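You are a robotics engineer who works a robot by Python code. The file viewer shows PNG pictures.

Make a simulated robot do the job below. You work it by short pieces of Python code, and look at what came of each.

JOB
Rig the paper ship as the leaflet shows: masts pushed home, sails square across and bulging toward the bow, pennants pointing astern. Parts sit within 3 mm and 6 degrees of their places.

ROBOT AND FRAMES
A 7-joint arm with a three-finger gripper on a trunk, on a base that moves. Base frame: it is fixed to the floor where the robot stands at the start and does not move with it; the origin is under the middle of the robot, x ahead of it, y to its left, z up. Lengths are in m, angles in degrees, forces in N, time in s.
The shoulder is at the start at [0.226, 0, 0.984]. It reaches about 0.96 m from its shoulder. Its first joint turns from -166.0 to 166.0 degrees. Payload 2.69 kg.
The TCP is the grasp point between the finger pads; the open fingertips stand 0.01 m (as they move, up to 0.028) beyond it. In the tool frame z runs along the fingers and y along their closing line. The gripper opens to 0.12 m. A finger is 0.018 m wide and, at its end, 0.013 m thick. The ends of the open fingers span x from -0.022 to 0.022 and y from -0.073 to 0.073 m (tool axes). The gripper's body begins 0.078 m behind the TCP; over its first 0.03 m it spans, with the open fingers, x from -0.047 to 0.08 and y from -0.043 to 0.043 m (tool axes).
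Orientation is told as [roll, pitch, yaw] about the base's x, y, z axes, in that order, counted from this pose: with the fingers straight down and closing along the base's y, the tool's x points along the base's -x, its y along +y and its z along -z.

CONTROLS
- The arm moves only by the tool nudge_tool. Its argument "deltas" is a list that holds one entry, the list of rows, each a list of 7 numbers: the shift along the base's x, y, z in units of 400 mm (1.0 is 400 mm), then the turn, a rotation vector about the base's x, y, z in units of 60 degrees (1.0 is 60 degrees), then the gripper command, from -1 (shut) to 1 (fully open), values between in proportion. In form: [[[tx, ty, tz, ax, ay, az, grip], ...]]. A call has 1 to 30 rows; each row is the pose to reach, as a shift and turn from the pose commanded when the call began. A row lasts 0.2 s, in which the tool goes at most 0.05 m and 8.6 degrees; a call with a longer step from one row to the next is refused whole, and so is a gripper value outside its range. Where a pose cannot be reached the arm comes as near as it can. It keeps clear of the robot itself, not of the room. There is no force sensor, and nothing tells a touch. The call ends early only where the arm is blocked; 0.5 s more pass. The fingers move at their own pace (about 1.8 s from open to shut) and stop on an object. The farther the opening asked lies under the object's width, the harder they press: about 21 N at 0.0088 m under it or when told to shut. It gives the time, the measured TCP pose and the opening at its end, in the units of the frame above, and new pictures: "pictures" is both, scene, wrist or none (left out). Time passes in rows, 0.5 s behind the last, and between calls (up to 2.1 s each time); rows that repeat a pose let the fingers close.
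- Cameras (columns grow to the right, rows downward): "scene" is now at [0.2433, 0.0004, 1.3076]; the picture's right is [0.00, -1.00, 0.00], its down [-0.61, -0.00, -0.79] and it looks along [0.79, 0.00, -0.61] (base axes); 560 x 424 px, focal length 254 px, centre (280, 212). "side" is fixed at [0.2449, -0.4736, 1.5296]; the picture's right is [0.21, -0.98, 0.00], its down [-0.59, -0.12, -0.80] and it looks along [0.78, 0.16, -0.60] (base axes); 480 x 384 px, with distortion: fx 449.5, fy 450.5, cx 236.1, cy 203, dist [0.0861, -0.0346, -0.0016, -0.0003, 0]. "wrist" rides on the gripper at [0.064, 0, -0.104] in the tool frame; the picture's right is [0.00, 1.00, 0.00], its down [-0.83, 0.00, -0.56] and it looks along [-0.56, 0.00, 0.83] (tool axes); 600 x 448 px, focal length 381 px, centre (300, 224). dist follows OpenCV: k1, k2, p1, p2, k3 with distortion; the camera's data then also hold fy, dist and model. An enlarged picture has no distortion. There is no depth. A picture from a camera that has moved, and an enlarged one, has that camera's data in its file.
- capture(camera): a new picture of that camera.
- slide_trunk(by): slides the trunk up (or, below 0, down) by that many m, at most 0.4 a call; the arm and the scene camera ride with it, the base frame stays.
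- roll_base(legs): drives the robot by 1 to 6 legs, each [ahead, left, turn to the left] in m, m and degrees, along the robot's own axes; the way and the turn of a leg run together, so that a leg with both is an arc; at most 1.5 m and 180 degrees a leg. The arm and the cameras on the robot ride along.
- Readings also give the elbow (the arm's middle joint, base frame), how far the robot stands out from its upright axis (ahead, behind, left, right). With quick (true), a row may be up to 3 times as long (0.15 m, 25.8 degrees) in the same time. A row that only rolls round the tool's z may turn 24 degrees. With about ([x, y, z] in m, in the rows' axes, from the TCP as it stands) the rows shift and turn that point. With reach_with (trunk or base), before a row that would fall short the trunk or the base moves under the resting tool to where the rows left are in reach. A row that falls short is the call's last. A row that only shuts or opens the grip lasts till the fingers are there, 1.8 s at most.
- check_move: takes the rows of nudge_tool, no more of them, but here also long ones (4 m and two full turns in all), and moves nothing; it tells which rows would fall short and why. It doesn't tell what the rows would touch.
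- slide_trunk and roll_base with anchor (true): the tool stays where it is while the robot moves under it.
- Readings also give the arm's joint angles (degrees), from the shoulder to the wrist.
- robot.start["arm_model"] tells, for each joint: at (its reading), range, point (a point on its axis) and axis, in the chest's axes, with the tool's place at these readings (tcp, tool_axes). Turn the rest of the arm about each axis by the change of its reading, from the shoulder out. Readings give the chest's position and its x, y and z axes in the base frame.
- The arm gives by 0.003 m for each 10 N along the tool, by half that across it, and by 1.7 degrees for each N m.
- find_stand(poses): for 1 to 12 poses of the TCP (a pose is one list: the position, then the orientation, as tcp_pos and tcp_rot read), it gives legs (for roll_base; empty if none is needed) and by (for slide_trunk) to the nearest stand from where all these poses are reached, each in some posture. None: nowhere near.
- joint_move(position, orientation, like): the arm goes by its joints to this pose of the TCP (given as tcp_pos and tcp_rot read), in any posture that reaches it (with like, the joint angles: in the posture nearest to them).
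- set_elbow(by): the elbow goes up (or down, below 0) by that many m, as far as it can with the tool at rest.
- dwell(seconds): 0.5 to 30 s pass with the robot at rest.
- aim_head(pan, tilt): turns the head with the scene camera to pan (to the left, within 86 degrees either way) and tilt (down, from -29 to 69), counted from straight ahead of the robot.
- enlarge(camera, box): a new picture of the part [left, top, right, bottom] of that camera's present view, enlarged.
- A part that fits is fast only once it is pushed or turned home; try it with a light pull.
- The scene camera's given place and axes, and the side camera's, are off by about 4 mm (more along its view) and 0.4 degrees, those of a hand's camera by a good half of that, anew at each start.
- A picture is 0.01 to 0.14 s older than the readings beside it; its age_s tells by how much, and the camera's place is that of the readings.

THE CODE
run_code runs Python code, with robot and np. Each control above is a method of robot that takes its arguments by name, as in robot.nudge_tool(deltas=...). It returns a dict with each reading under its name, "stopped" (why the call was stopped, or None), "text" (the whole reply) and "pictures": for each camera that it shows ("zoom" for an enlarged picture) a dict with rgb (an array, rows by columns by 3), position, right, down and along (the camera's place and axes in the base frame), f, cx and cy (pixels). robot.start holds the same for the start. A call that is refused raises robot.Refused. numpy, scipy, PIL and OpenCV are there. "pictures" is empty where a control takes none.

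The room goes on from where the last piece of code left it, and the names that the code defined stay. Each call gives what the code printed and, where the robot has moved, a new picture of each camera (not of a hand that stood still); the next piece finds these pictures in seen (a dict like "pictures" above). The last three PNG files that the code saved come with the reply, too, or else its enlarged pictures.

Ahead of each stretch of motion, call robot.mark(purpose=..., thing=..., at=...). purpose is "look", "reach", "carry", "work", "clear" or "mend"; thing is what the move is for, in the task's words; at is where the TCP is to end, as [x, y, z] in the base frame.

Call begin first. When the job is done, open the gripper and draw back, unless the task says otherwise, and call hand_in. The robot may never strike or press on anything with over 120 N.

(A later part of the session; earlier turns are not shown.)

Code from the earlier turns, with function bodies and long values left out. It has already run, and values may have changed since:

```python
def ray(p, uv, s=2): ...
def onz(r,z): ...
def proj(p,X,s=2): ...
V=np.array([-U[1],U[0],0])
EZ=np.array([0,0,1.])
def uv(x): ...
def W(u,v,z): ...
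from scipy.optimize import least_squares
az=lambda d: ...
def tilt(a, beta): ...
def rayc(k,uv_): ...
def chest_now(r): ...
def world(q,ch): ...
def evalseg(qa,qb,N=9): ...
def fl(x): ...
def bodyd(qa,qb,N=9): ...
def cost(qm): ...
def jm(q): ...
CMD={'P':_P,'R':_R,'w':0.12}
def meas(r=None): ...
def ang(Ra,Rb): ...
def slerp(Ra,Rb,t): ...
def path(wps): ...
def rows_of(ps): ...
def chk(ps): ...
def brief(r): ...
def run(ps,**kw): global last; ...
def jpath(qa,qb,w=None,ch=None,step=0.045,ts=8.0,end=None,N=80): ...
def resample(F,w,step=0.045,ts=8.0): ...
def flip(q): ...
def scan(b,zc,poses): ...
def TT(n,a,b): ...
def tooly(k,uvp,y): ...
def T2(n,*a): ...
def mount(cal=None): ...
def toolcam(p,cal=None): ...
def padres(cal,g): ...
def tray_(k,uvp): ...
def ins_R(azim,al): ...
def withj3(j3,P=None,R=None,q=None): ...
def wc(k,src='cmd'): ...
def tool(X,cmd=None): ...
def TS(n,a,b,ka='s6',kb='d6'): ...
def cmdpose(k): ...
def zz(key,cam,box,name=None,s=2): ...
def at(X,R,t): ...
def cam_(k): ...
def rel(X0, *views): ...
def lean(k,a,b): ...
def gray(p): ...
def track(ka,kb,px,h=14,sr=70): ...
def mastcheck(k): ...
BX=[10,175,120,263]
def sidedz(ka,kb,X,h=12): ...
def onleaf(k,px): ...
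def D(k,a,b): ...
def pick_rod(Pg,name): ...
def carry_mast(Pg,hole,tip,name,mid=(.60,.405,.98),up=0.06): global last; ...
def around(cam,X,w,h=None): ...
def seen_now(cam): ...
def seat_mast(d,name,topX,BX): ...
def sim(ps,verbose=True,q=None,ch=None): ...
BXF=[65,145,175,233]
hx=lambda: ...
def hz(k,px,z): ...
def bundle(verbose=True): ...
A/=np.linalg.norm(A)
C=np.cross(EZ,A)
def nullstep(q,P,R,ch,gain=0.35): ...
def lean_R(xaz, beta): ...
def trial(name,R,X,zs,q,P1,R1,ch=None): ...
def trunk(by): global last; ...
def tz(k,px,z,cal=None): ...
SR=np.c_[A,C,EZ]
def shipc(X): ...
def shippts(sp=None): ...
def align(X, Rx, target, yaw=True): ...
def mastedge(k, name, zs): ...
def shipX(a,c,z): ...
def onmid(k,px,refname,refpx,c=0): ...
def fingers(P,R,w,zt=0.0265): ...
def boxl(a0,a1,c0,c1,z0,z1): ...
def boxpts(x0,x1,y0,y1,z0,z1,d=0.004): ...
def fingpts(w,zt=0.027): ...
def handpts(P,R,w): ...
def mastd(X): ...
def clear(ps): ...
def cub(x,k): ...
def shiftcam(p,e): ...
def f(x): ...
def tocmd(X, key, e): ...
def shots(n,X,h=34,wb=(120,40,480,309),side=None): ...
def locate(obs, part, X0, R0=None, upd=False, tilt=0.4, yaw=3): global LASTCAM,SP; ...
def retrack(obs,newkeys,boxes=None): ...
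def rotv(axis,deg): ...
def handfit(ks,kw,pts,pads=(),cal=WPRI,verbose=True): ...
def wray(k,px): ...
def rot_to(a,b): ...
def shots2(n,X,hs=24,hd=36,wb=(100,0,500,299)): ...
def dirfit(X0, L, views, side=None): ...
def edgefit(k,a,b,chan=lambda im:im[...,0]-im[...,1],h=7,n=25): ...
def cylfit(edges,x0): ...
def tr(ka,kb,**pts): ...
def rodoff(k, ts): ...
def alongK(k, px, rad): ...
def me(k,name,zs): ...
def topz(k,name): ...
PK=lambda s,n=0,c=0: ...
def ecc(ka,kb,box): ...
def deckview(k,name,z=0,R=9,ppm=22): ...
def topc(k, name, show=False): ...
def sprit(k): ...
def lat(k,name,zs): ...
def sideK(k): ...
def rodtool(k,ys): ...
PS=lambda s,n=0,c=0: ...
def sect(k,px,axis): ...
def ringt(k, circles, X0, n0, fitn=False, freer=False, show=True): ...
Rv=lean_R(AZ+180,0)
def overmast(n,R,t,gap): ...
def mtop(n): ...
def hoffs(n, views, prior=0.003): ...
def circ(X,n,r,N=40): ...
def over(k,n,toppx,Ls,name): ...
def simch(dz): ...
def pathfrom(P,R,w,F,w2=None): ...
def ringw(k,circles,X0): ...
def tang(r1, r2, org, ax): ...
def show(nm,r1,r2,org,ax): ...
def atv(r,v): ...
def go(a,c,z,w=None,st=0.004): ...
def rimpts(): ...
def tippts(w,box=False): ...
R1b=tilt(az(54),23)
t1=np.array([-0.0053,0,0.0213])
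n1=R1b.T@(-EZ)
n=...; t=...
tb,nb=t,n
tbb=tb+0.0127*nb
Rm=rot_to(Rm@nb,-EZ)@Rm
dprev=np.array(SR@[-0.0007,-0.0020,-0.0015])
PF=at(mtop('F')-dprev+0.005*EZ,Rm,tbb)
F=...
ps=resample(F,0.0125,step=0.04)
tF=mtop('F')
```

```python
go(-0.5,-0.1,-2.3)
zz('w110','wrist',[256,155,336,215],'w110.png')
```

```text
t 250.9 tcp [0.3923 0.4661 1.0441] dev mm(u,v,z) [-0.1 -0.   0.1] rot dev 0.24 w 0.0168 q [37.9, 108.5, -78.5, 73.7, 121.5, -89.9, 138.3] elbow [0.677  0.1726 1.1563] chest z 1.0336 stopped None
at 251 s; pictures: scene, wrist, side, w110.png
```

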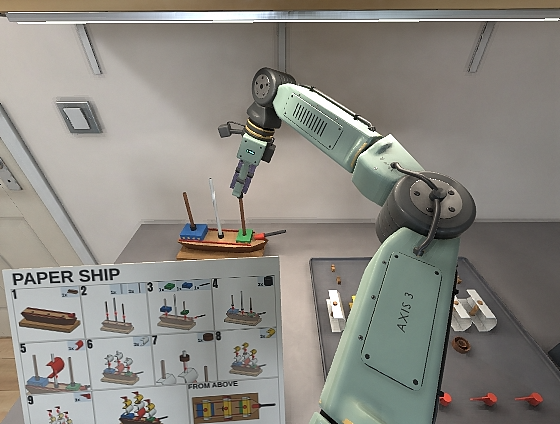

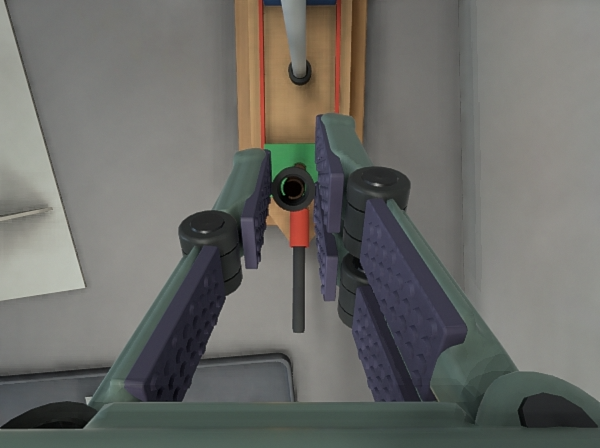

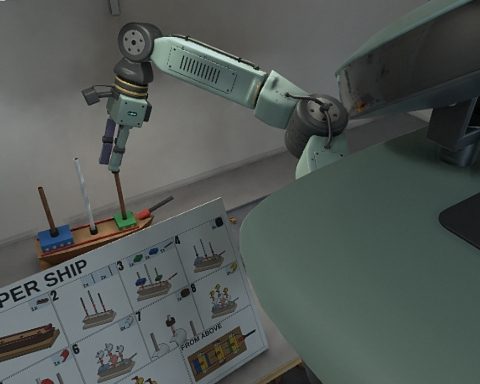

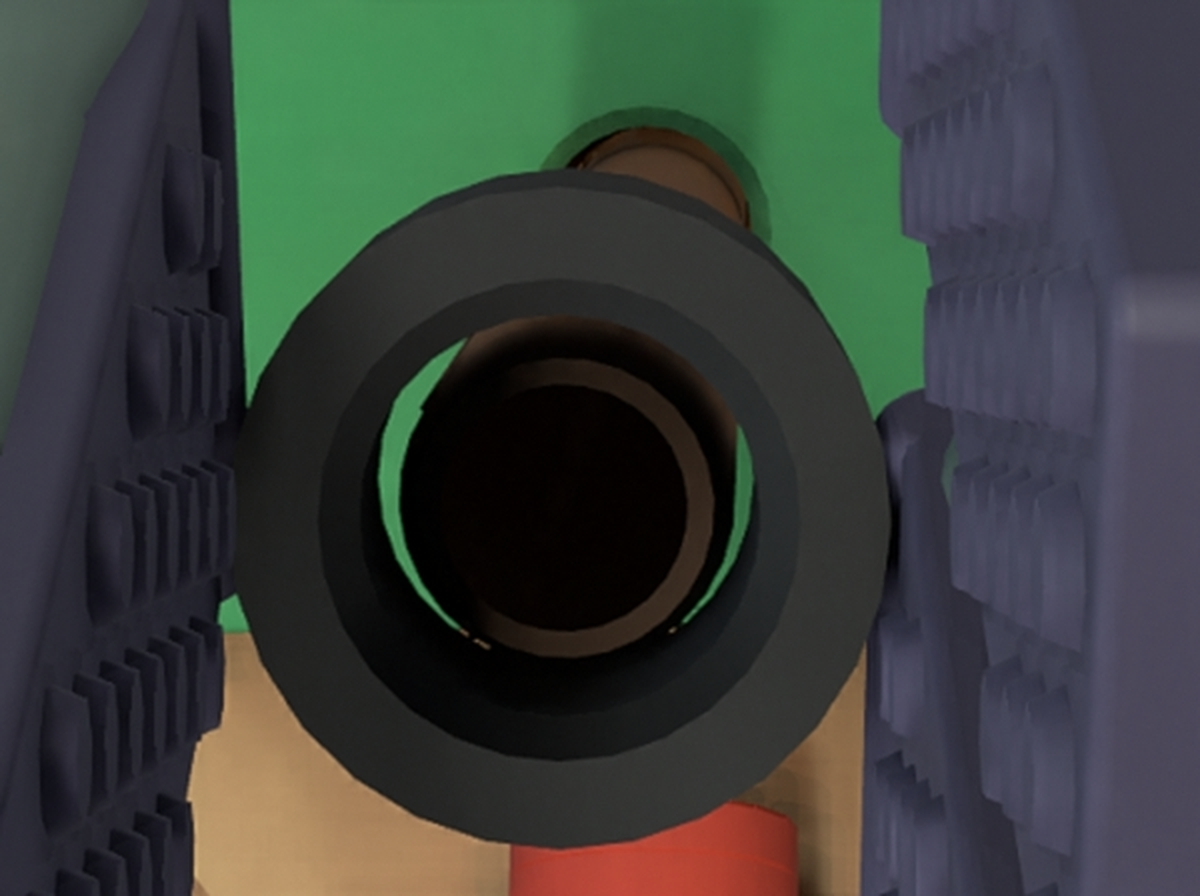

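```python
robot.mark(purpose='clear',thing='black bead',at=fl(CMD['P']+0.03*A))
go(0,0,0,w=0.024)
zz('d111','side',list(BXF),'d111.png');print(me('d111','F',[0.045,0.09,0.135]),topc('d111','F'),topc('d111','M'))
zz('s111','scene',[320,275,505,415],'s111.png')
```

```text
t 251.5 tcp [0.3924 0.4662 1.0438] dev mm(u,v,z) [-0.1  0.1 -0.2] rot dev 0.29 w 0.0239 q [37.9, 108.5, -78.5, 73.7, 121.4, -89.8, 138.3] elbow [0.677  0.1726 1.1563] chest z 1.0336 stopped None
 -0.25  -0.38  -0.47 None (-0.65, -0.22)
at 252 s; pictures: scene, wrist, side, d111.png, s111.png
```

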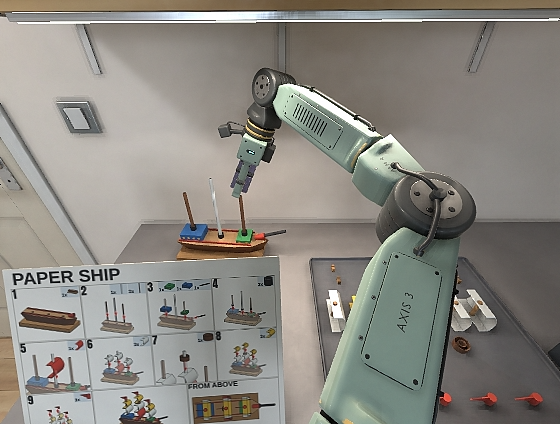

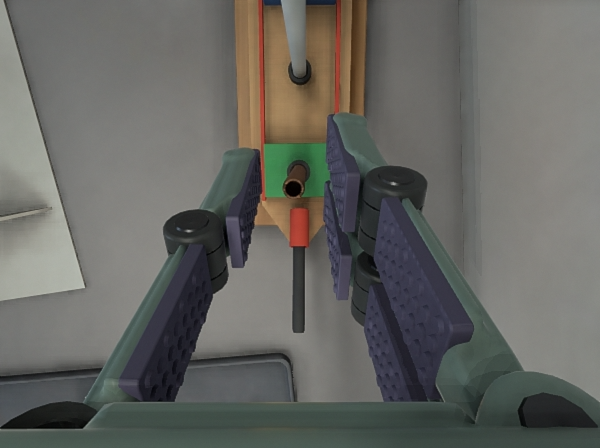

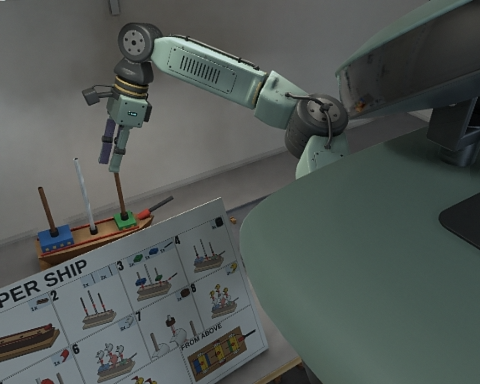

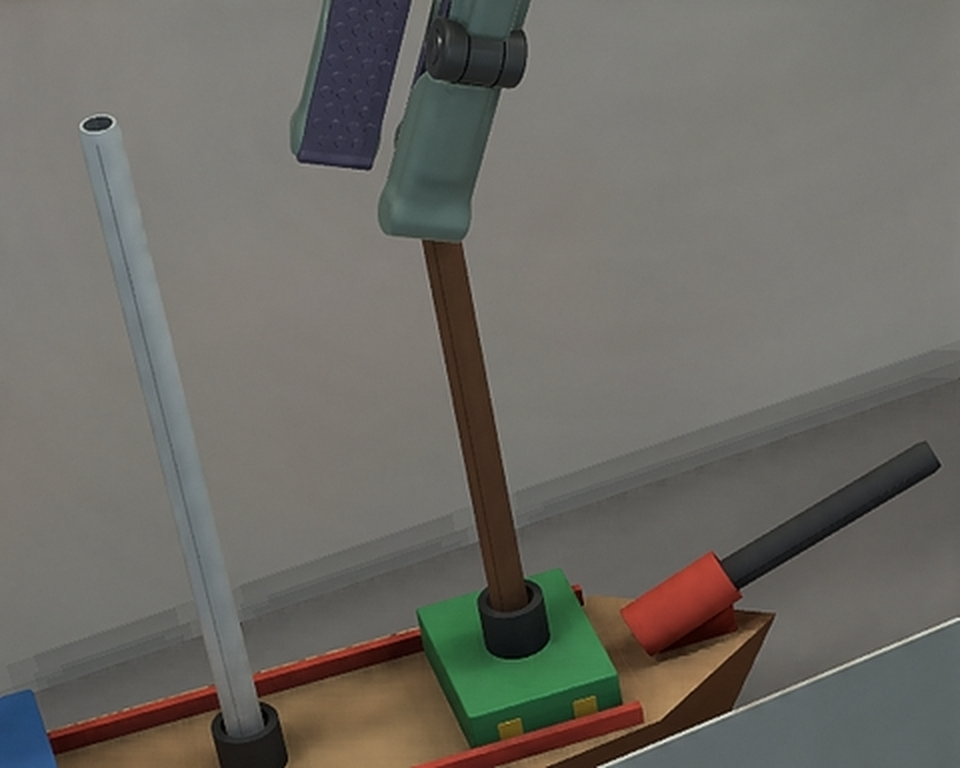

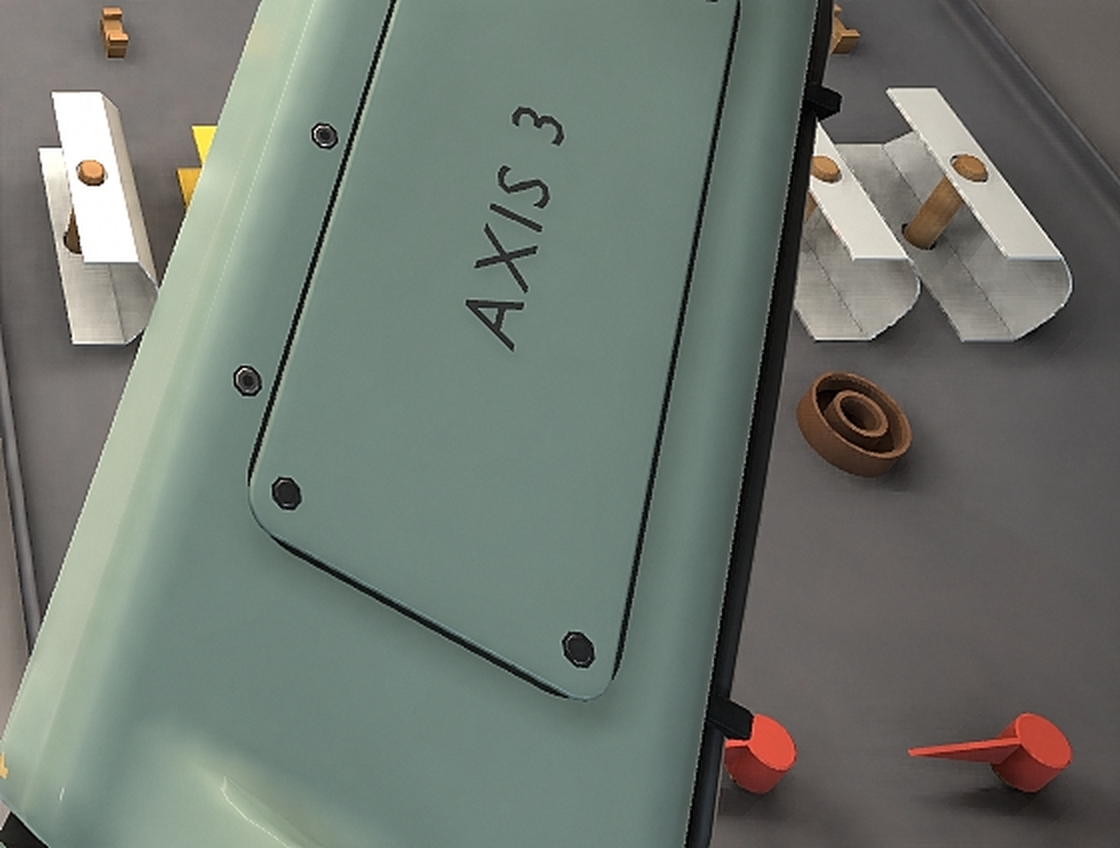

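```python
dA=np.array(SR@[0.0012,-0.0007,-0.0012])
tAl=shippts()['tA']+(-0.87*A-0.25*C)/1000
PgA=at(tAl-dA,Rv,np.array([0.0065,0,0.007]));print(uv(PgA))
P0,R0_=CMD['P'].copy(),CMD['R'].copy()
F=[(P0,R0_),(P0+0.012*EZ-0.012*C,R0_),(W(0.37,0.405,1.055),slerp(R0_,Rv,0.4)),(W(0.28,0.41,1.055),Rv),(PgA+0.035*EZ-0.015*C,Rv),(PgA+0.028*EZ,Rv)]
ps=resample(F,0.024,step=0.04)+[(PgA+0.008*EZ,Rv,0.024),(PgA,Rv,0.024)]
sim(ps);clear(ps[:-2]);print([uv(p[0]) for p in ps])
```

```text
[0.2455 0.4791 1.0166]
sim: n 9 q [   4.  112.  -93.   51.  109. -102.  144.] elbow [0.4849 0.2213 1.1679] min elbow z 1.168 leaf 0.087 err 0.0000 wrist top 1.290 margin 6
hand: leaflet 0.181 masts mm {'A': np.float64(11.5), 'M': np.float64(24.5), 'F': np.float64(14.5)} lowest z 1.0176
[array([0.3842, 0.438 , 1.0557]), array([0.3705, 0.4062, 1.055 ]), array([0.3367, 0.4068, 1.055 ]), array([0.3021, 0.4088, 1.055 ]), array([0.2731, 0.4204, 1.0544]), array([0.254 , 0.4492, 1.0526]), array([0.2455, 0.4791, 1.0446]), array([0.2455, 0.4791, 1.0246]), array([0.2455, 0.4791, 1.0166])]
at 252 s; pictures: none, as the robot has not moved
```

```python
robot.mark(purpose='mend',thing='aft mast',at=fl(PgA))
run(ps)
zz('w112','wrist',[206,90,386,225],'w112.png')
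zz('d112','side',list(BX),'d112.png')
zz('d112f','side',list(BXF));print(topc('d112f','F'),topc('d112f','M'))
```

```text
t 253.8 tcp [0.2451 0.479  1.0173] dev mm(u,v,z) [-0.4 -0.2  0.7] rot dev 0.24 w 0.0239 q [4.1, 112.1, -92.4, 51.0, 108.9, -101.9, 144.3] elbow [0.487  0.221  1.1652] chest z 1.0321 stopped None
(-0.42, 0.48) (-0.6, -0.2)
at 254 s; pictures: scene, wrist, side, w112.png, d112.png
```

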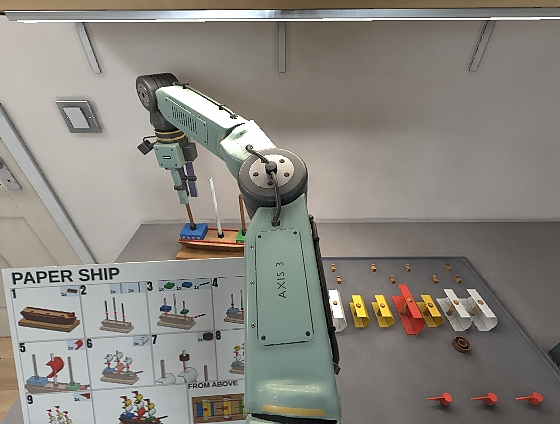

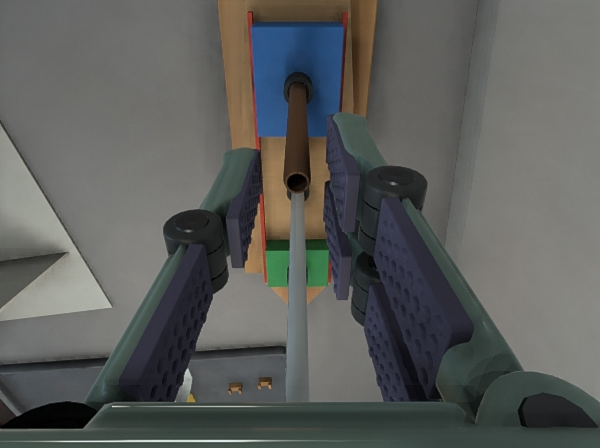

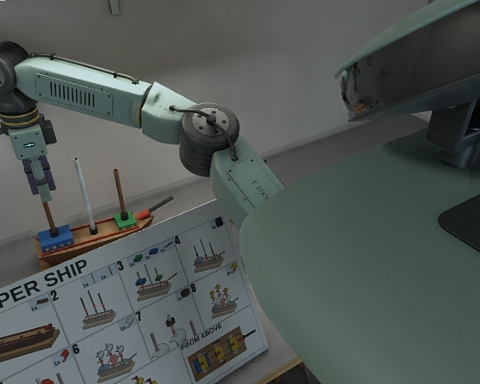

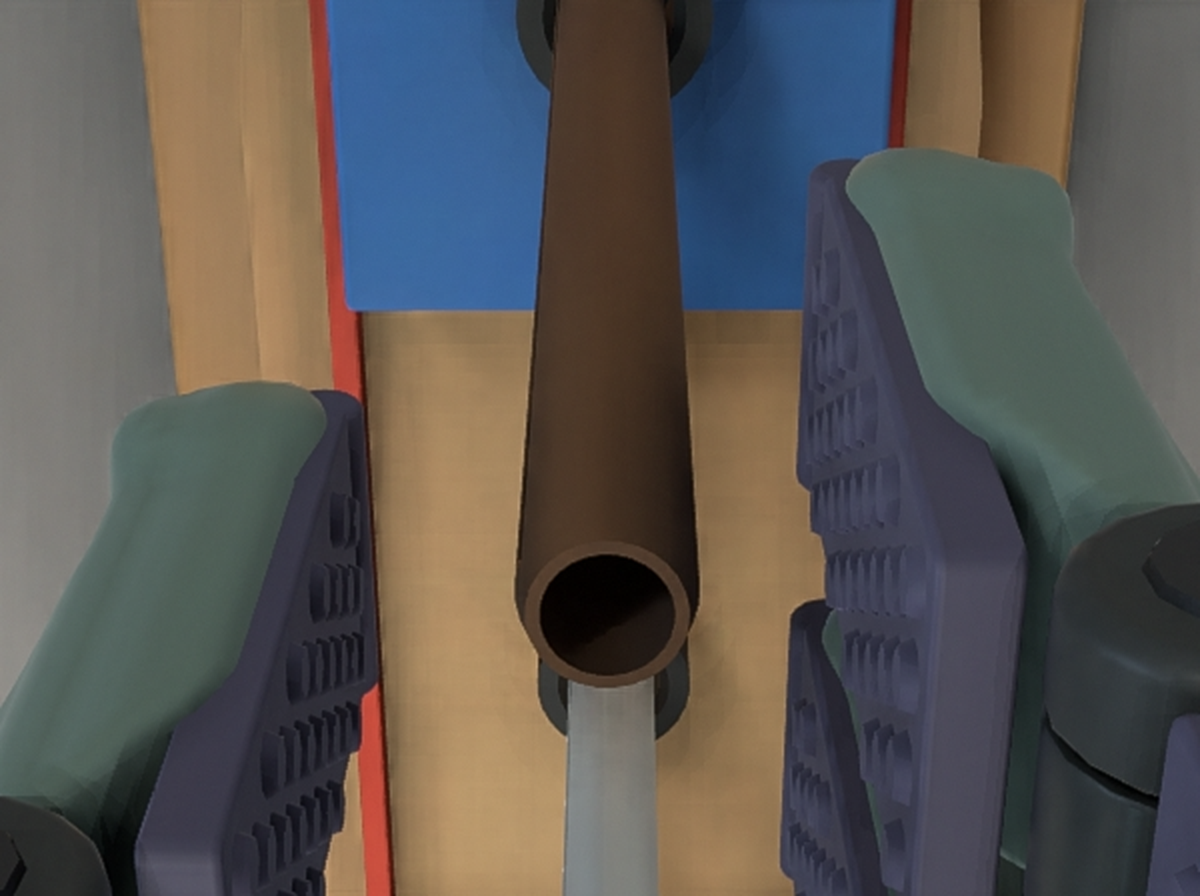

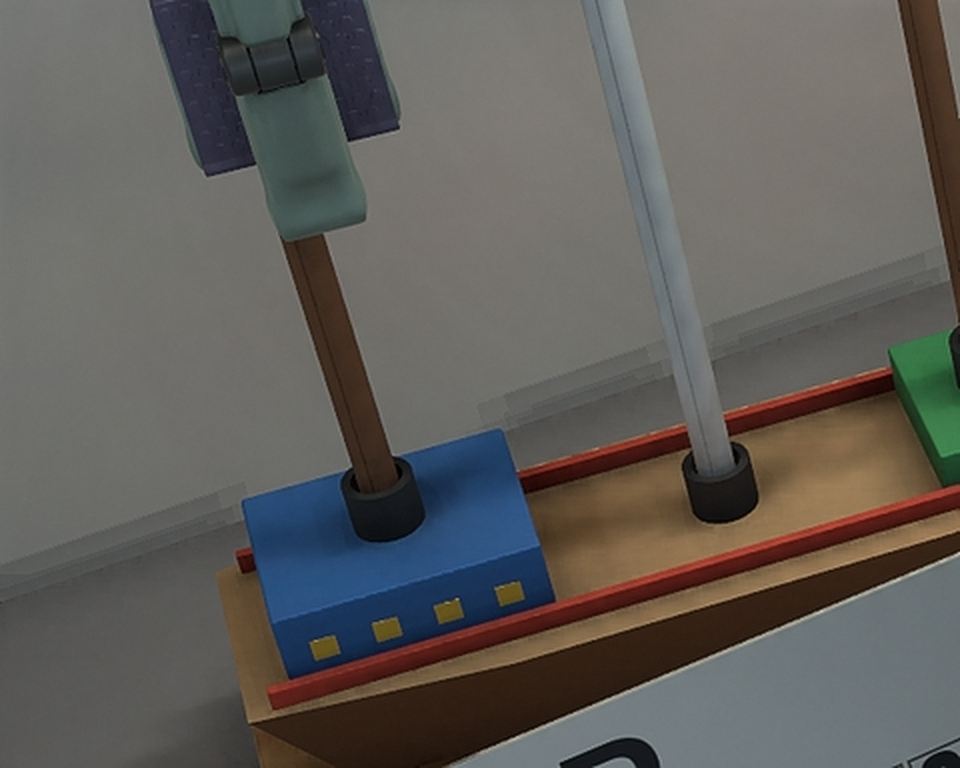

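```python
t,n=ringt('w112',[(0.004,0,[(523,615),(692,615),(607,541),(607,688)])],np.array([0.0065,0,0.007]),[0,0,1])
print(tz('w112',(607,615),0.008))
y=tz('w112',(607,615),0.008)[1]+0.3
Pg=CMD['P']+Rv[:,1]*y/1000
run(path([(Pg,Rv,0.024),(Pg,Rv,0.0)]))
zz('d113','side',list(BX),'d113.png');print(me('d113','A',[0.045,0.06,0.09,0.11]))
zz('w113','wrist',[206,90,386,225],'w113.png')
```

```text
ring tool mm [7.45 1.36 3.24] axis [ 0. -0.  1.] max res mm 0.05
[5.0311 1.3019 8.    ]
t 254.6 tcp [0.2455 0.4797 1.0167] dev mm(u,v,z) [-0.2 -1.1  0.1] rot dev 0.22 w 0.0097 q [3.8, 112.0, -92.5, 50.3, 108.7, -102.0, 143.9] elbow [0.4839 0.2203 1.1613] chest z 1.0321 stopped None
 -0.50  -0.51  -0.62  -0.70
at 255 s; pictures: scene, wrist, side, d113.png, w113.png
```

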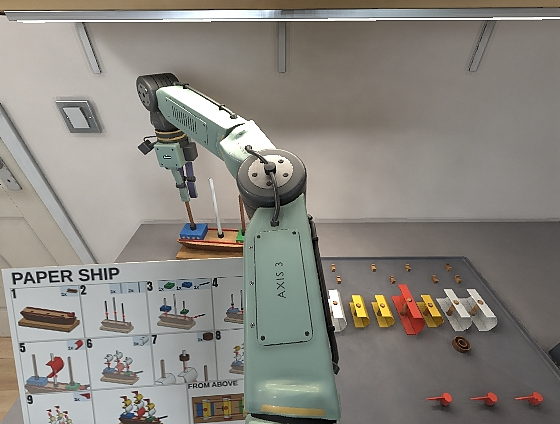

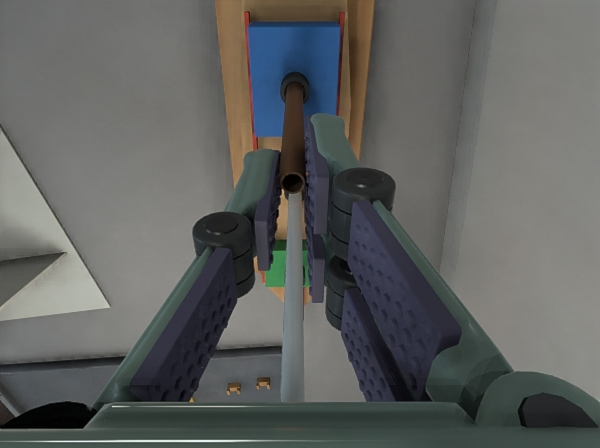

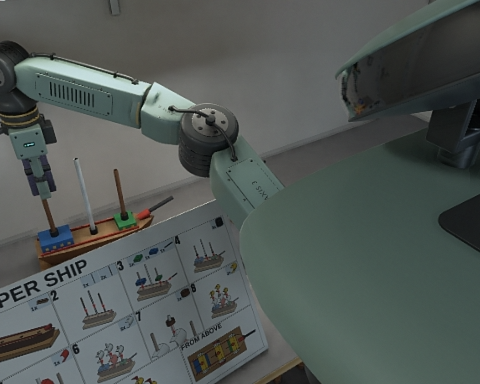

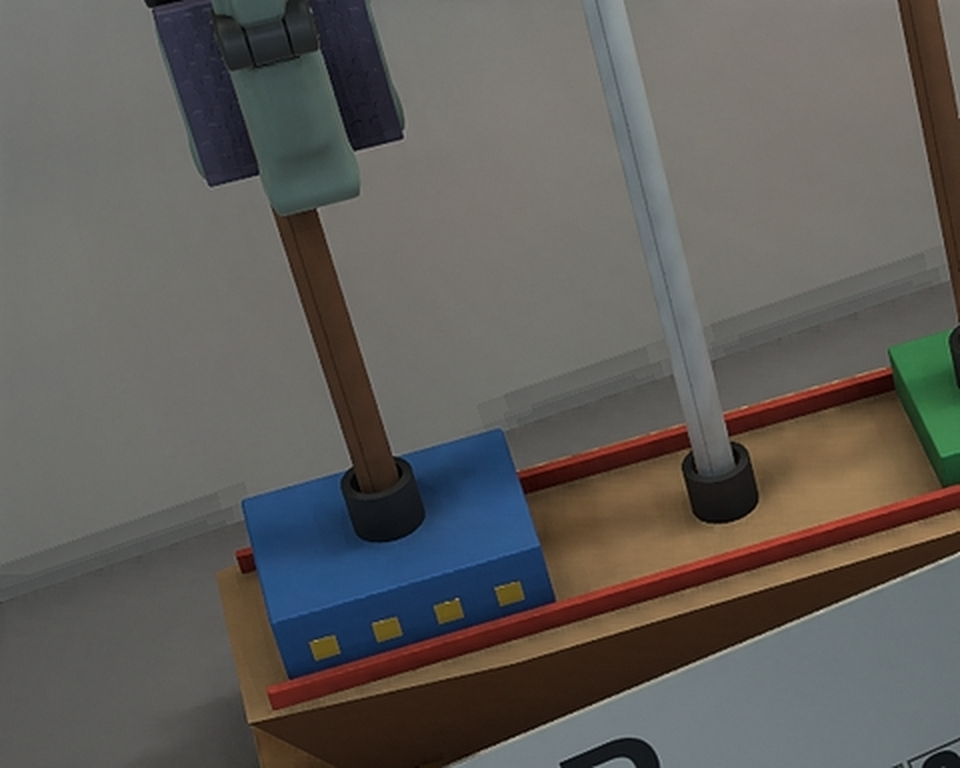

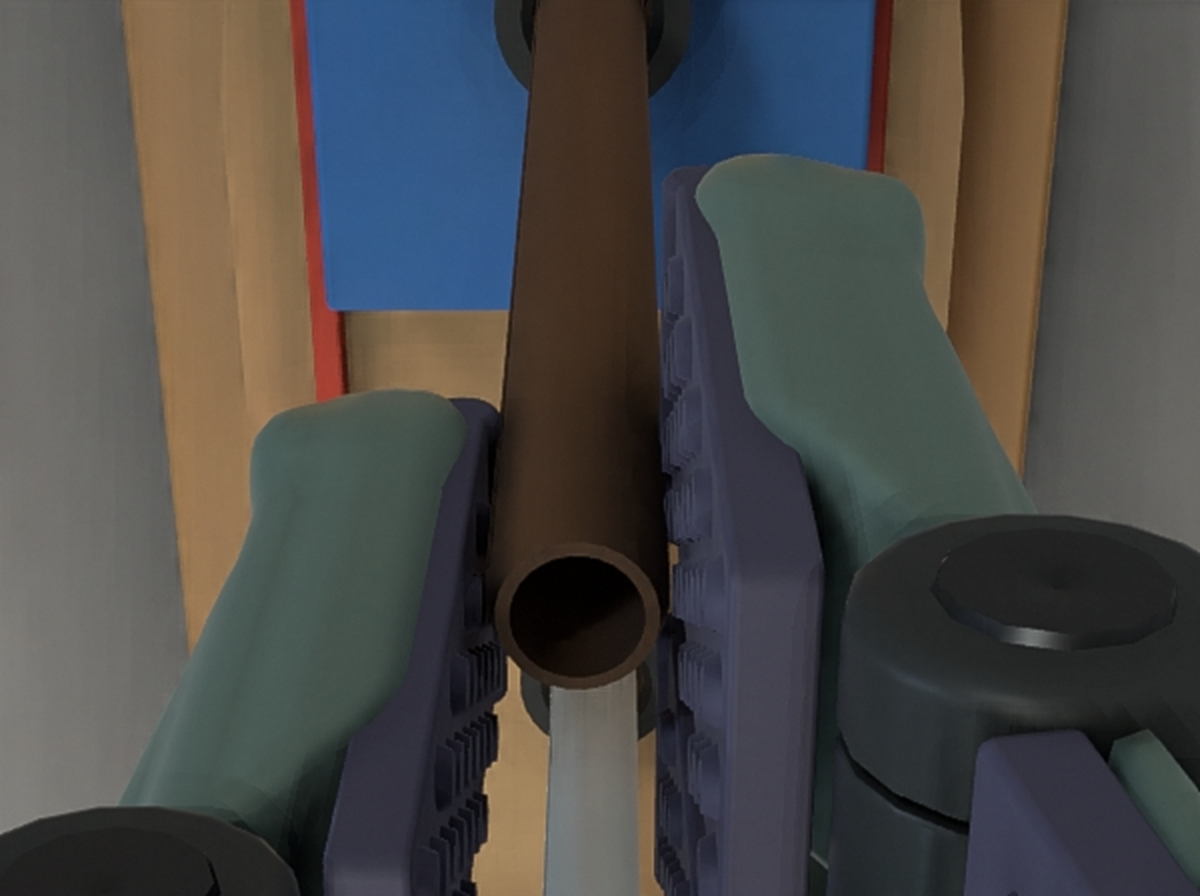

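```python
Pg=CMD['P'].copy()
robot.mark(purpose='mend',thing='aft mast',at=fl(Pg-0.002*EZ))
run(path([(Pg+0.025*EZ,Rv,0.0,0.013),(Pg+0.006*EZ,Rv,0.0,0.010),(Pg-0.008*EZ,Rv,0.0,0.005),(Pg-0.008*EZ,Rv,0.0),(Pg-0.002*EZ,Rv,0.0)]))
zz('d114','side',list(BX),'d114.png');print(me('d114','A',[0.045,0.06,0.09,0.11]))
zz('w114','wrist',[206,90,386,225],'w114.png')
```

```text
t 256.8 tcp [0.2457 0.4797 1.0166] dev mm(u,v,z) [-0.  -1.1  2. ] rot dev 0.17 w 0.0097 q [3.9, 112.5, -93.6, 50.5, 109.8, -101.3, 143.8] elbow [0.4841 0.2195 1.1676] chest z 1.0321 stopped None
 -0.45  -0.49  -0.58  -0.65
at 257 s; pictures: scene, wrist, side, d114.png, w114.png
```

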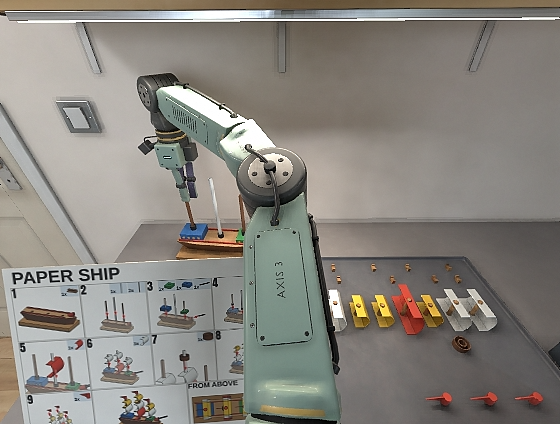

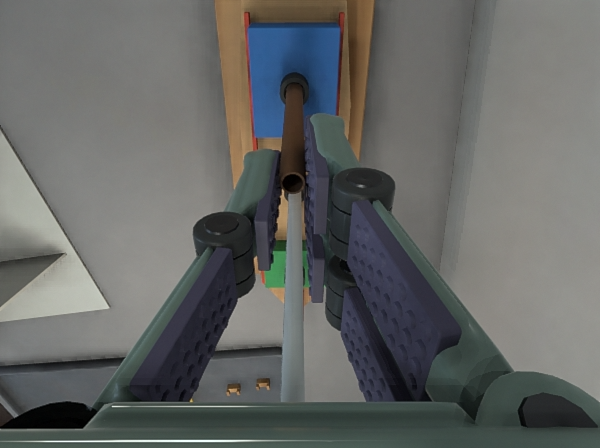

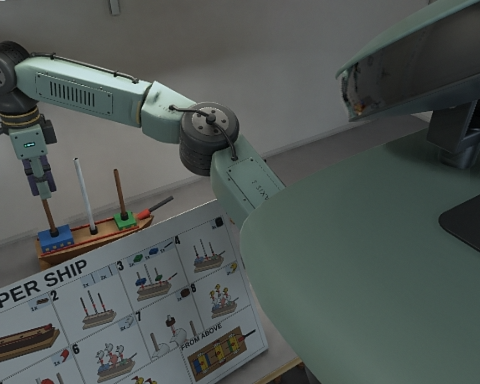

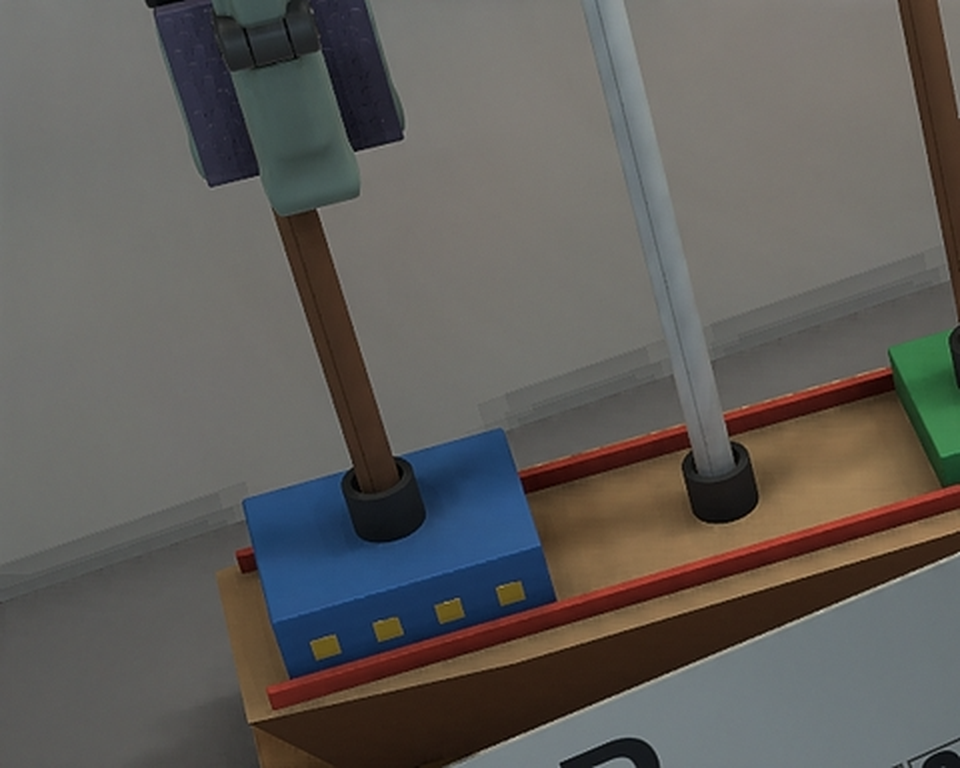

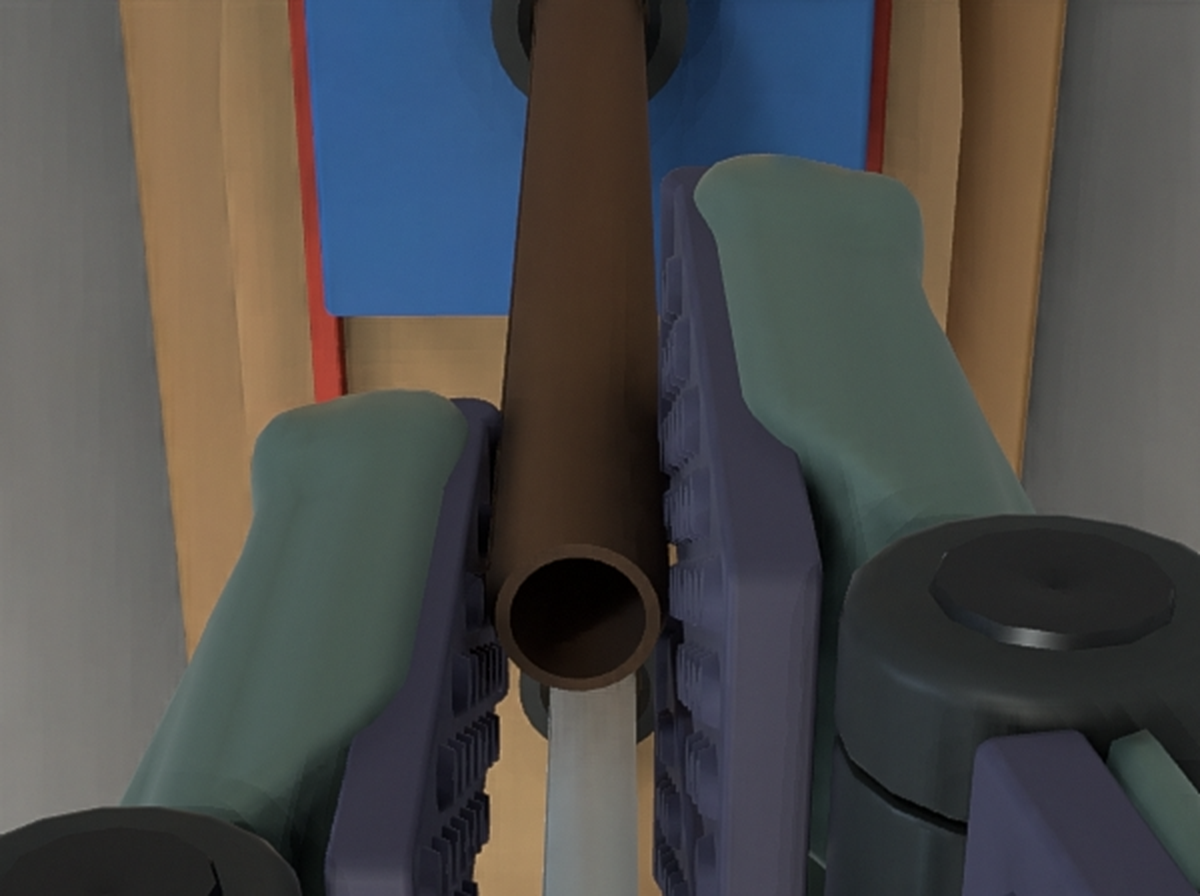

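```python
P0=CMD['P'].copy();P1=P0+0.042*EZ
robot.mark(purpose='clear',thing='aft mast',at=fl(P1))
run(path([(P0,Rv,0.026),(P1,Rv,0.026,0.025)]))
zz('d115','side',list(BX),'d115.png');print(me('d115','A',[0.045,0.06,0.09,0.11,0.135]),topc('d115','A'))
zz('d115b','side',[0,140,165,272]);print(me('d115b','A',[0.045,0.06,0.09,0.11,0.13,0.14]))
```

```text
t 258.3 tcp [0.2451 0.4819 1.0566] dev mm(u,v,z) [-0.6  1.1 -0. ] rot dev 0.24 w 0.0256 q [0.5, 114.6, -92.4, 43.1, 109.0, -106.0, 140.7] elbow [0.4637 0.2132 1.179 ] chest z 1.0322 stopped None
 -0.41  -0.48  -0.55  -0.62  -0.67 (-0.63, 0.02)
 -0.41  -0.44  -0.53  -0.57  -0.63  -0.68
at 258 s; pictures: scene, wrist, side, d115.png
```

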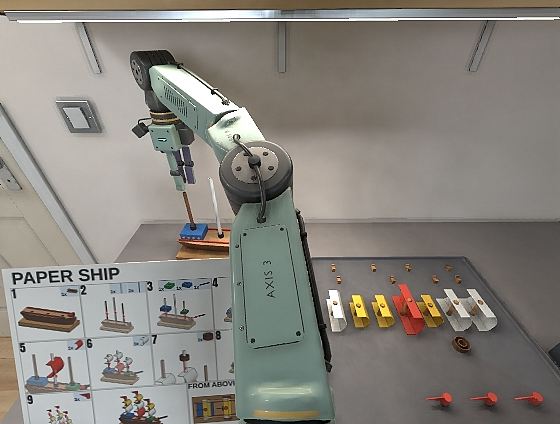

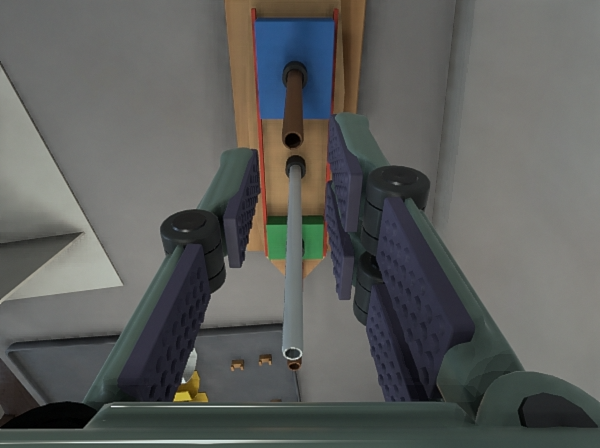

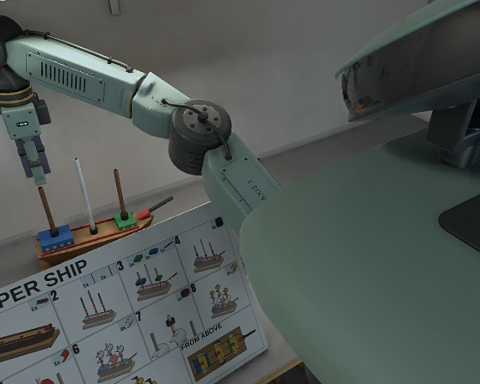

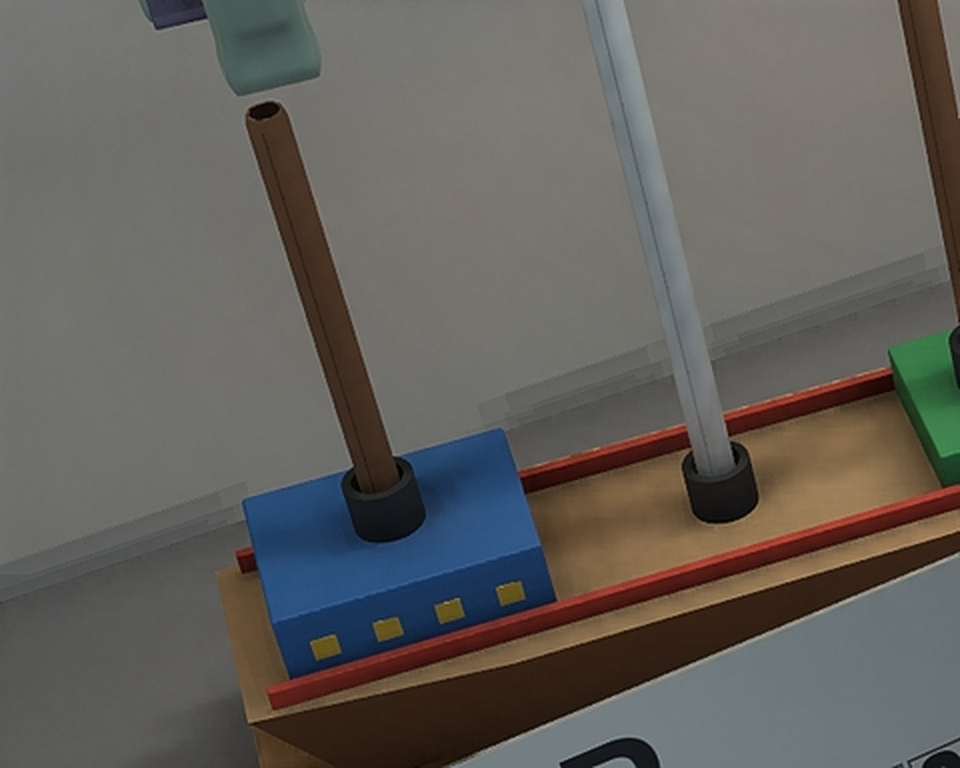

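```python
zz('s116','scene',[376,280,452,337],'a.png')
zz('s116b','scene',[318,282,400,344],'b.png')
zz('s116c','scene',[425,280,505,341],'c.png')
```

```text
at 258 s; pictures: a.png, b.png, c.png
```

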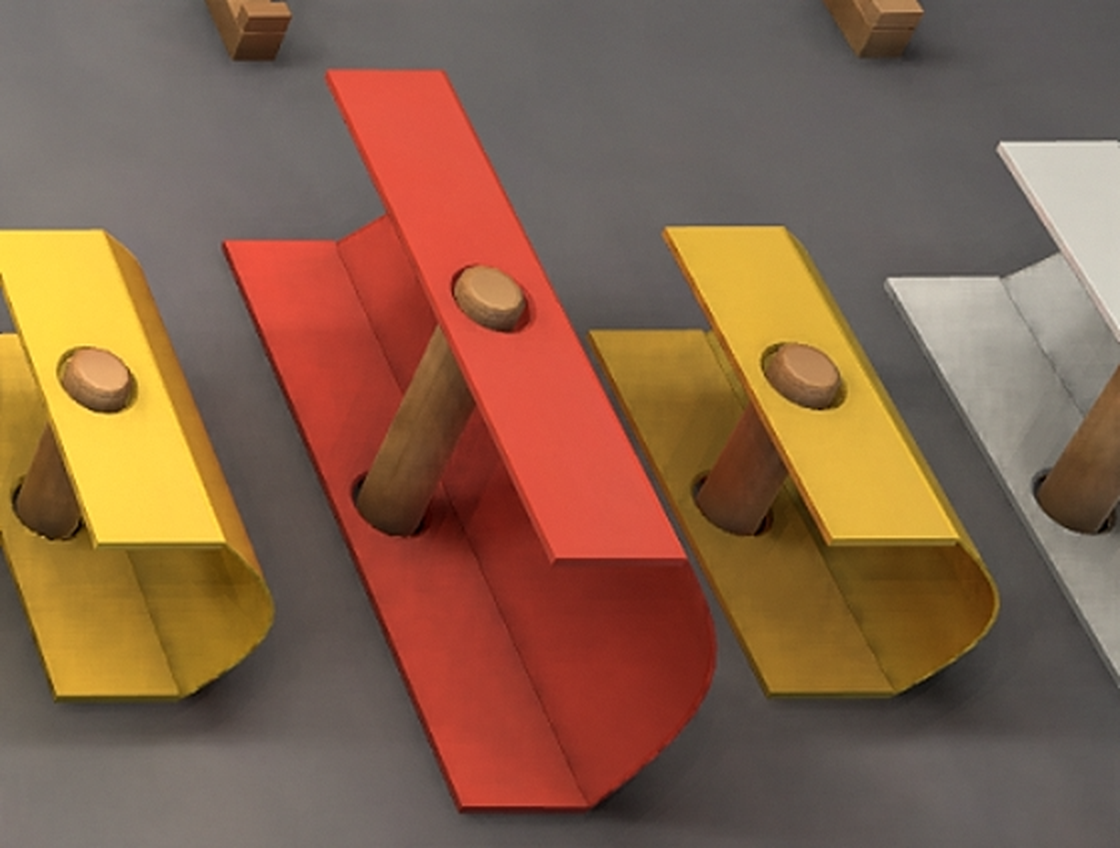

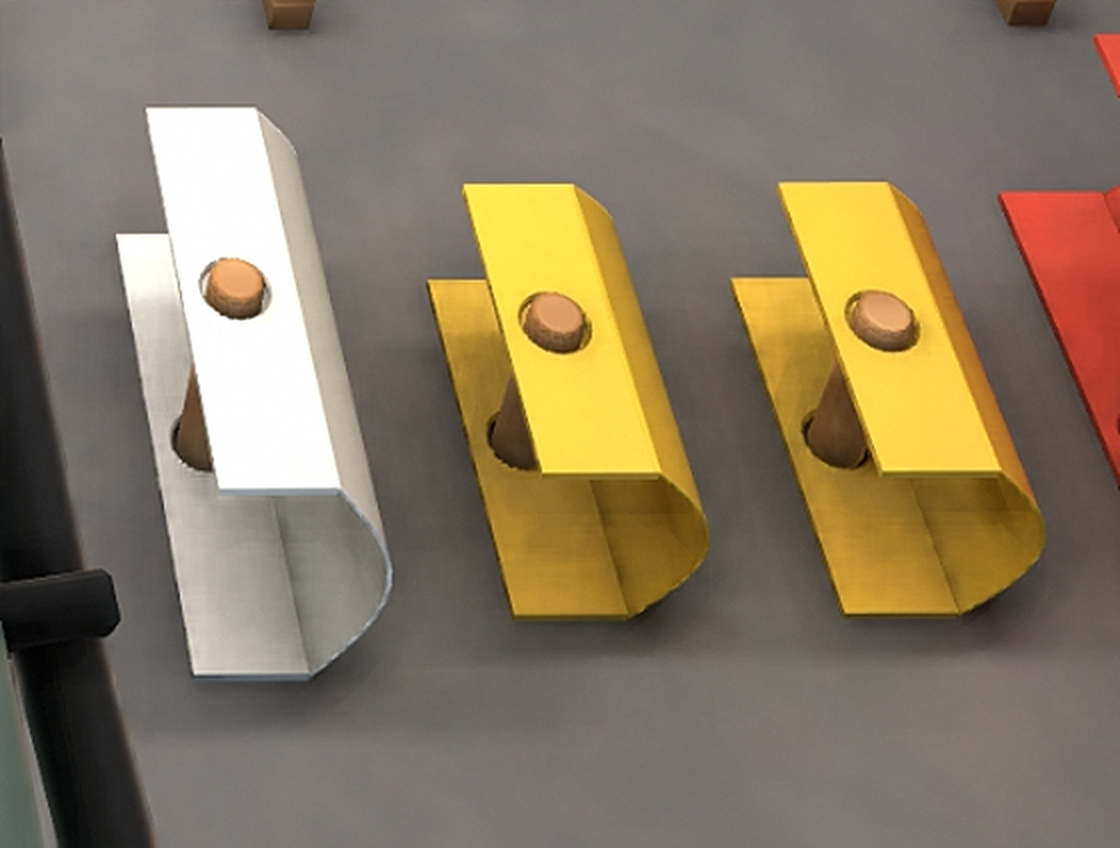

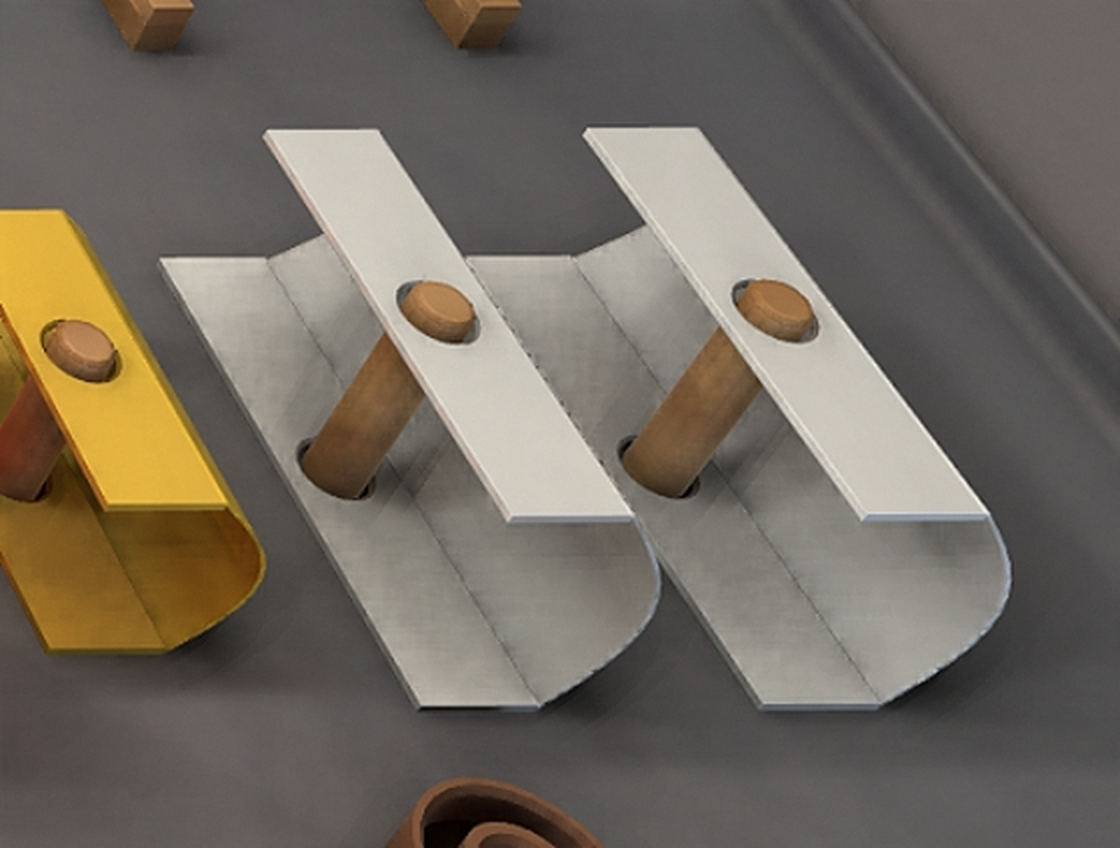

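```python
OBS={'red':('s116',dict(tRL=(328,70),tRF=(445,70),tFL=(552,558),tFF=(686,558),h=(490,297),bRL=(223,241),bRF=(337,241),bFL=(459,806),bFF=(592,804))),
'w3':('s116c',dict(tRL=(584,128),tRF=(699,127),tFL=(863,515),tFF=(988,514),h=(776,310),bRF=(574,256),bFL=(759,705),bFF=(882,703))),
'w2':('s116c',dict(tRL=(264,130),tRF=(378,129),tFL=(509,517),tFF=(632,517),h=(438,312),bRL=(160,259),bRF=(268,258),bFL=(417,706),bFF=(540,705))),
'w1':('s116b',dict(tRL=(147,108),tRF=(257,108),tFL=(219,489),tFF=(340,488),h=(236,288),bRL=(117,235),bFL=(193,675),bFF=(310,675))),
'y1':('s116b',dict(tRL=(463,184),tRF=(574,184),tFL=(541,472),tFF=(661,471),h=(555,322),bRL=(427,281),bFL=(513,614),bFF=(628,614))),
'y2':('s116b',dict(tRL=(779,183),tRF=(889,182),tFL=(881,471),tFF=(1001,470),h=(882,320),bRL=(731,279),bFL=(843,612),bFF=(959,611))),
'y3':('s116',dict(tRL=(665,227),tRF=(785,226),tFL=(830,540),tFF=(959,539),h=(804,375),bRL=(589,331),bRF=(705,331),bFL=(768,692),bFF=(893,690)))}
def sailpts(H,f0,f1,st,sb):
    # origin: middle of the top hole, on the top face; x to the belly, y across (R=+y), z up; mm
    return dict(h=(0,0,0),tRL=(-f0,st/2,0),tRF=(f1,st/2,0),tFL=(-f0,-st/2,0),tFF=(f1,-st/2,0),bRL=(-f0,sb/2,-H),bRF=(f1,sb/2,-H),bFL=(-f0,-sb/2,-H),bFF=(f1,-sb/2,-H),hb=(0,0,-H))
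SAIL={}
for n,(k,o) in OBS.items():
    c=cam_(k)
    def f(x):
        u,v,yaw,H,f0,f1,st,sb=x;X0=W(u/1000,v/1000,0.807+H/1000);a=az(yaw);cc=az(yaw+90);p=sailpts(H,f0,f1,st,sb)
        return np.concatenate([proj(c,X0+(p[m][0]*a+p[m][1]*cc+p[m][2]*EZ)/1000)-px for m,px in o.items()])
    s=least_squares(f,[780,255,0,45,9,9,70,80]);SAIL[n]=s.x;print(n,np.round(s.x,1),'res %.1f'%np.abs(s.fun).max())
c=cam_('s116');x=SAIL['red'];zt=0.807+x[3]/1000
print([uv(onz(ray(c,p),zt)) for p in [(452,288),(529,306),(482,263),(497,331)]])
```

```text
red [783.1 254.1  -0.   54.2   9.   10.4  85.8  99.6] res 3.2
w3 [948.5 254.7  -0.2  43.7   9.7  10.   72.4  84.2] res 2.1
w2 [893.1 254.4  -0.2  43.7   9.3  10.1  72.5  83.8] res 2.3
w1 [618.  253.4  -0.   44.2   9.   10.1  72.2  83.7] res 0.8
y1 [672.8 253.7   0.   34.2   9.1  10.2  54.7  63.5] res 0.8
y2 [727.8 254.   -0.   34.    9.   10.2  54.8  63.5] res 0.9
y3 [838.  254.2  -0.2  33.9   9.2  10.1  55.2  63.7] res 1.7
[array([0.7781, 0.2559, 0.8612]), array([0.7885, 0.2527, 0.8612]), array([0.7845, 0.2604, 0.8612]), array([0.7818, 0.2483, 0.8612])]
at 258 s; pictures: none, as the robot has not moved
```

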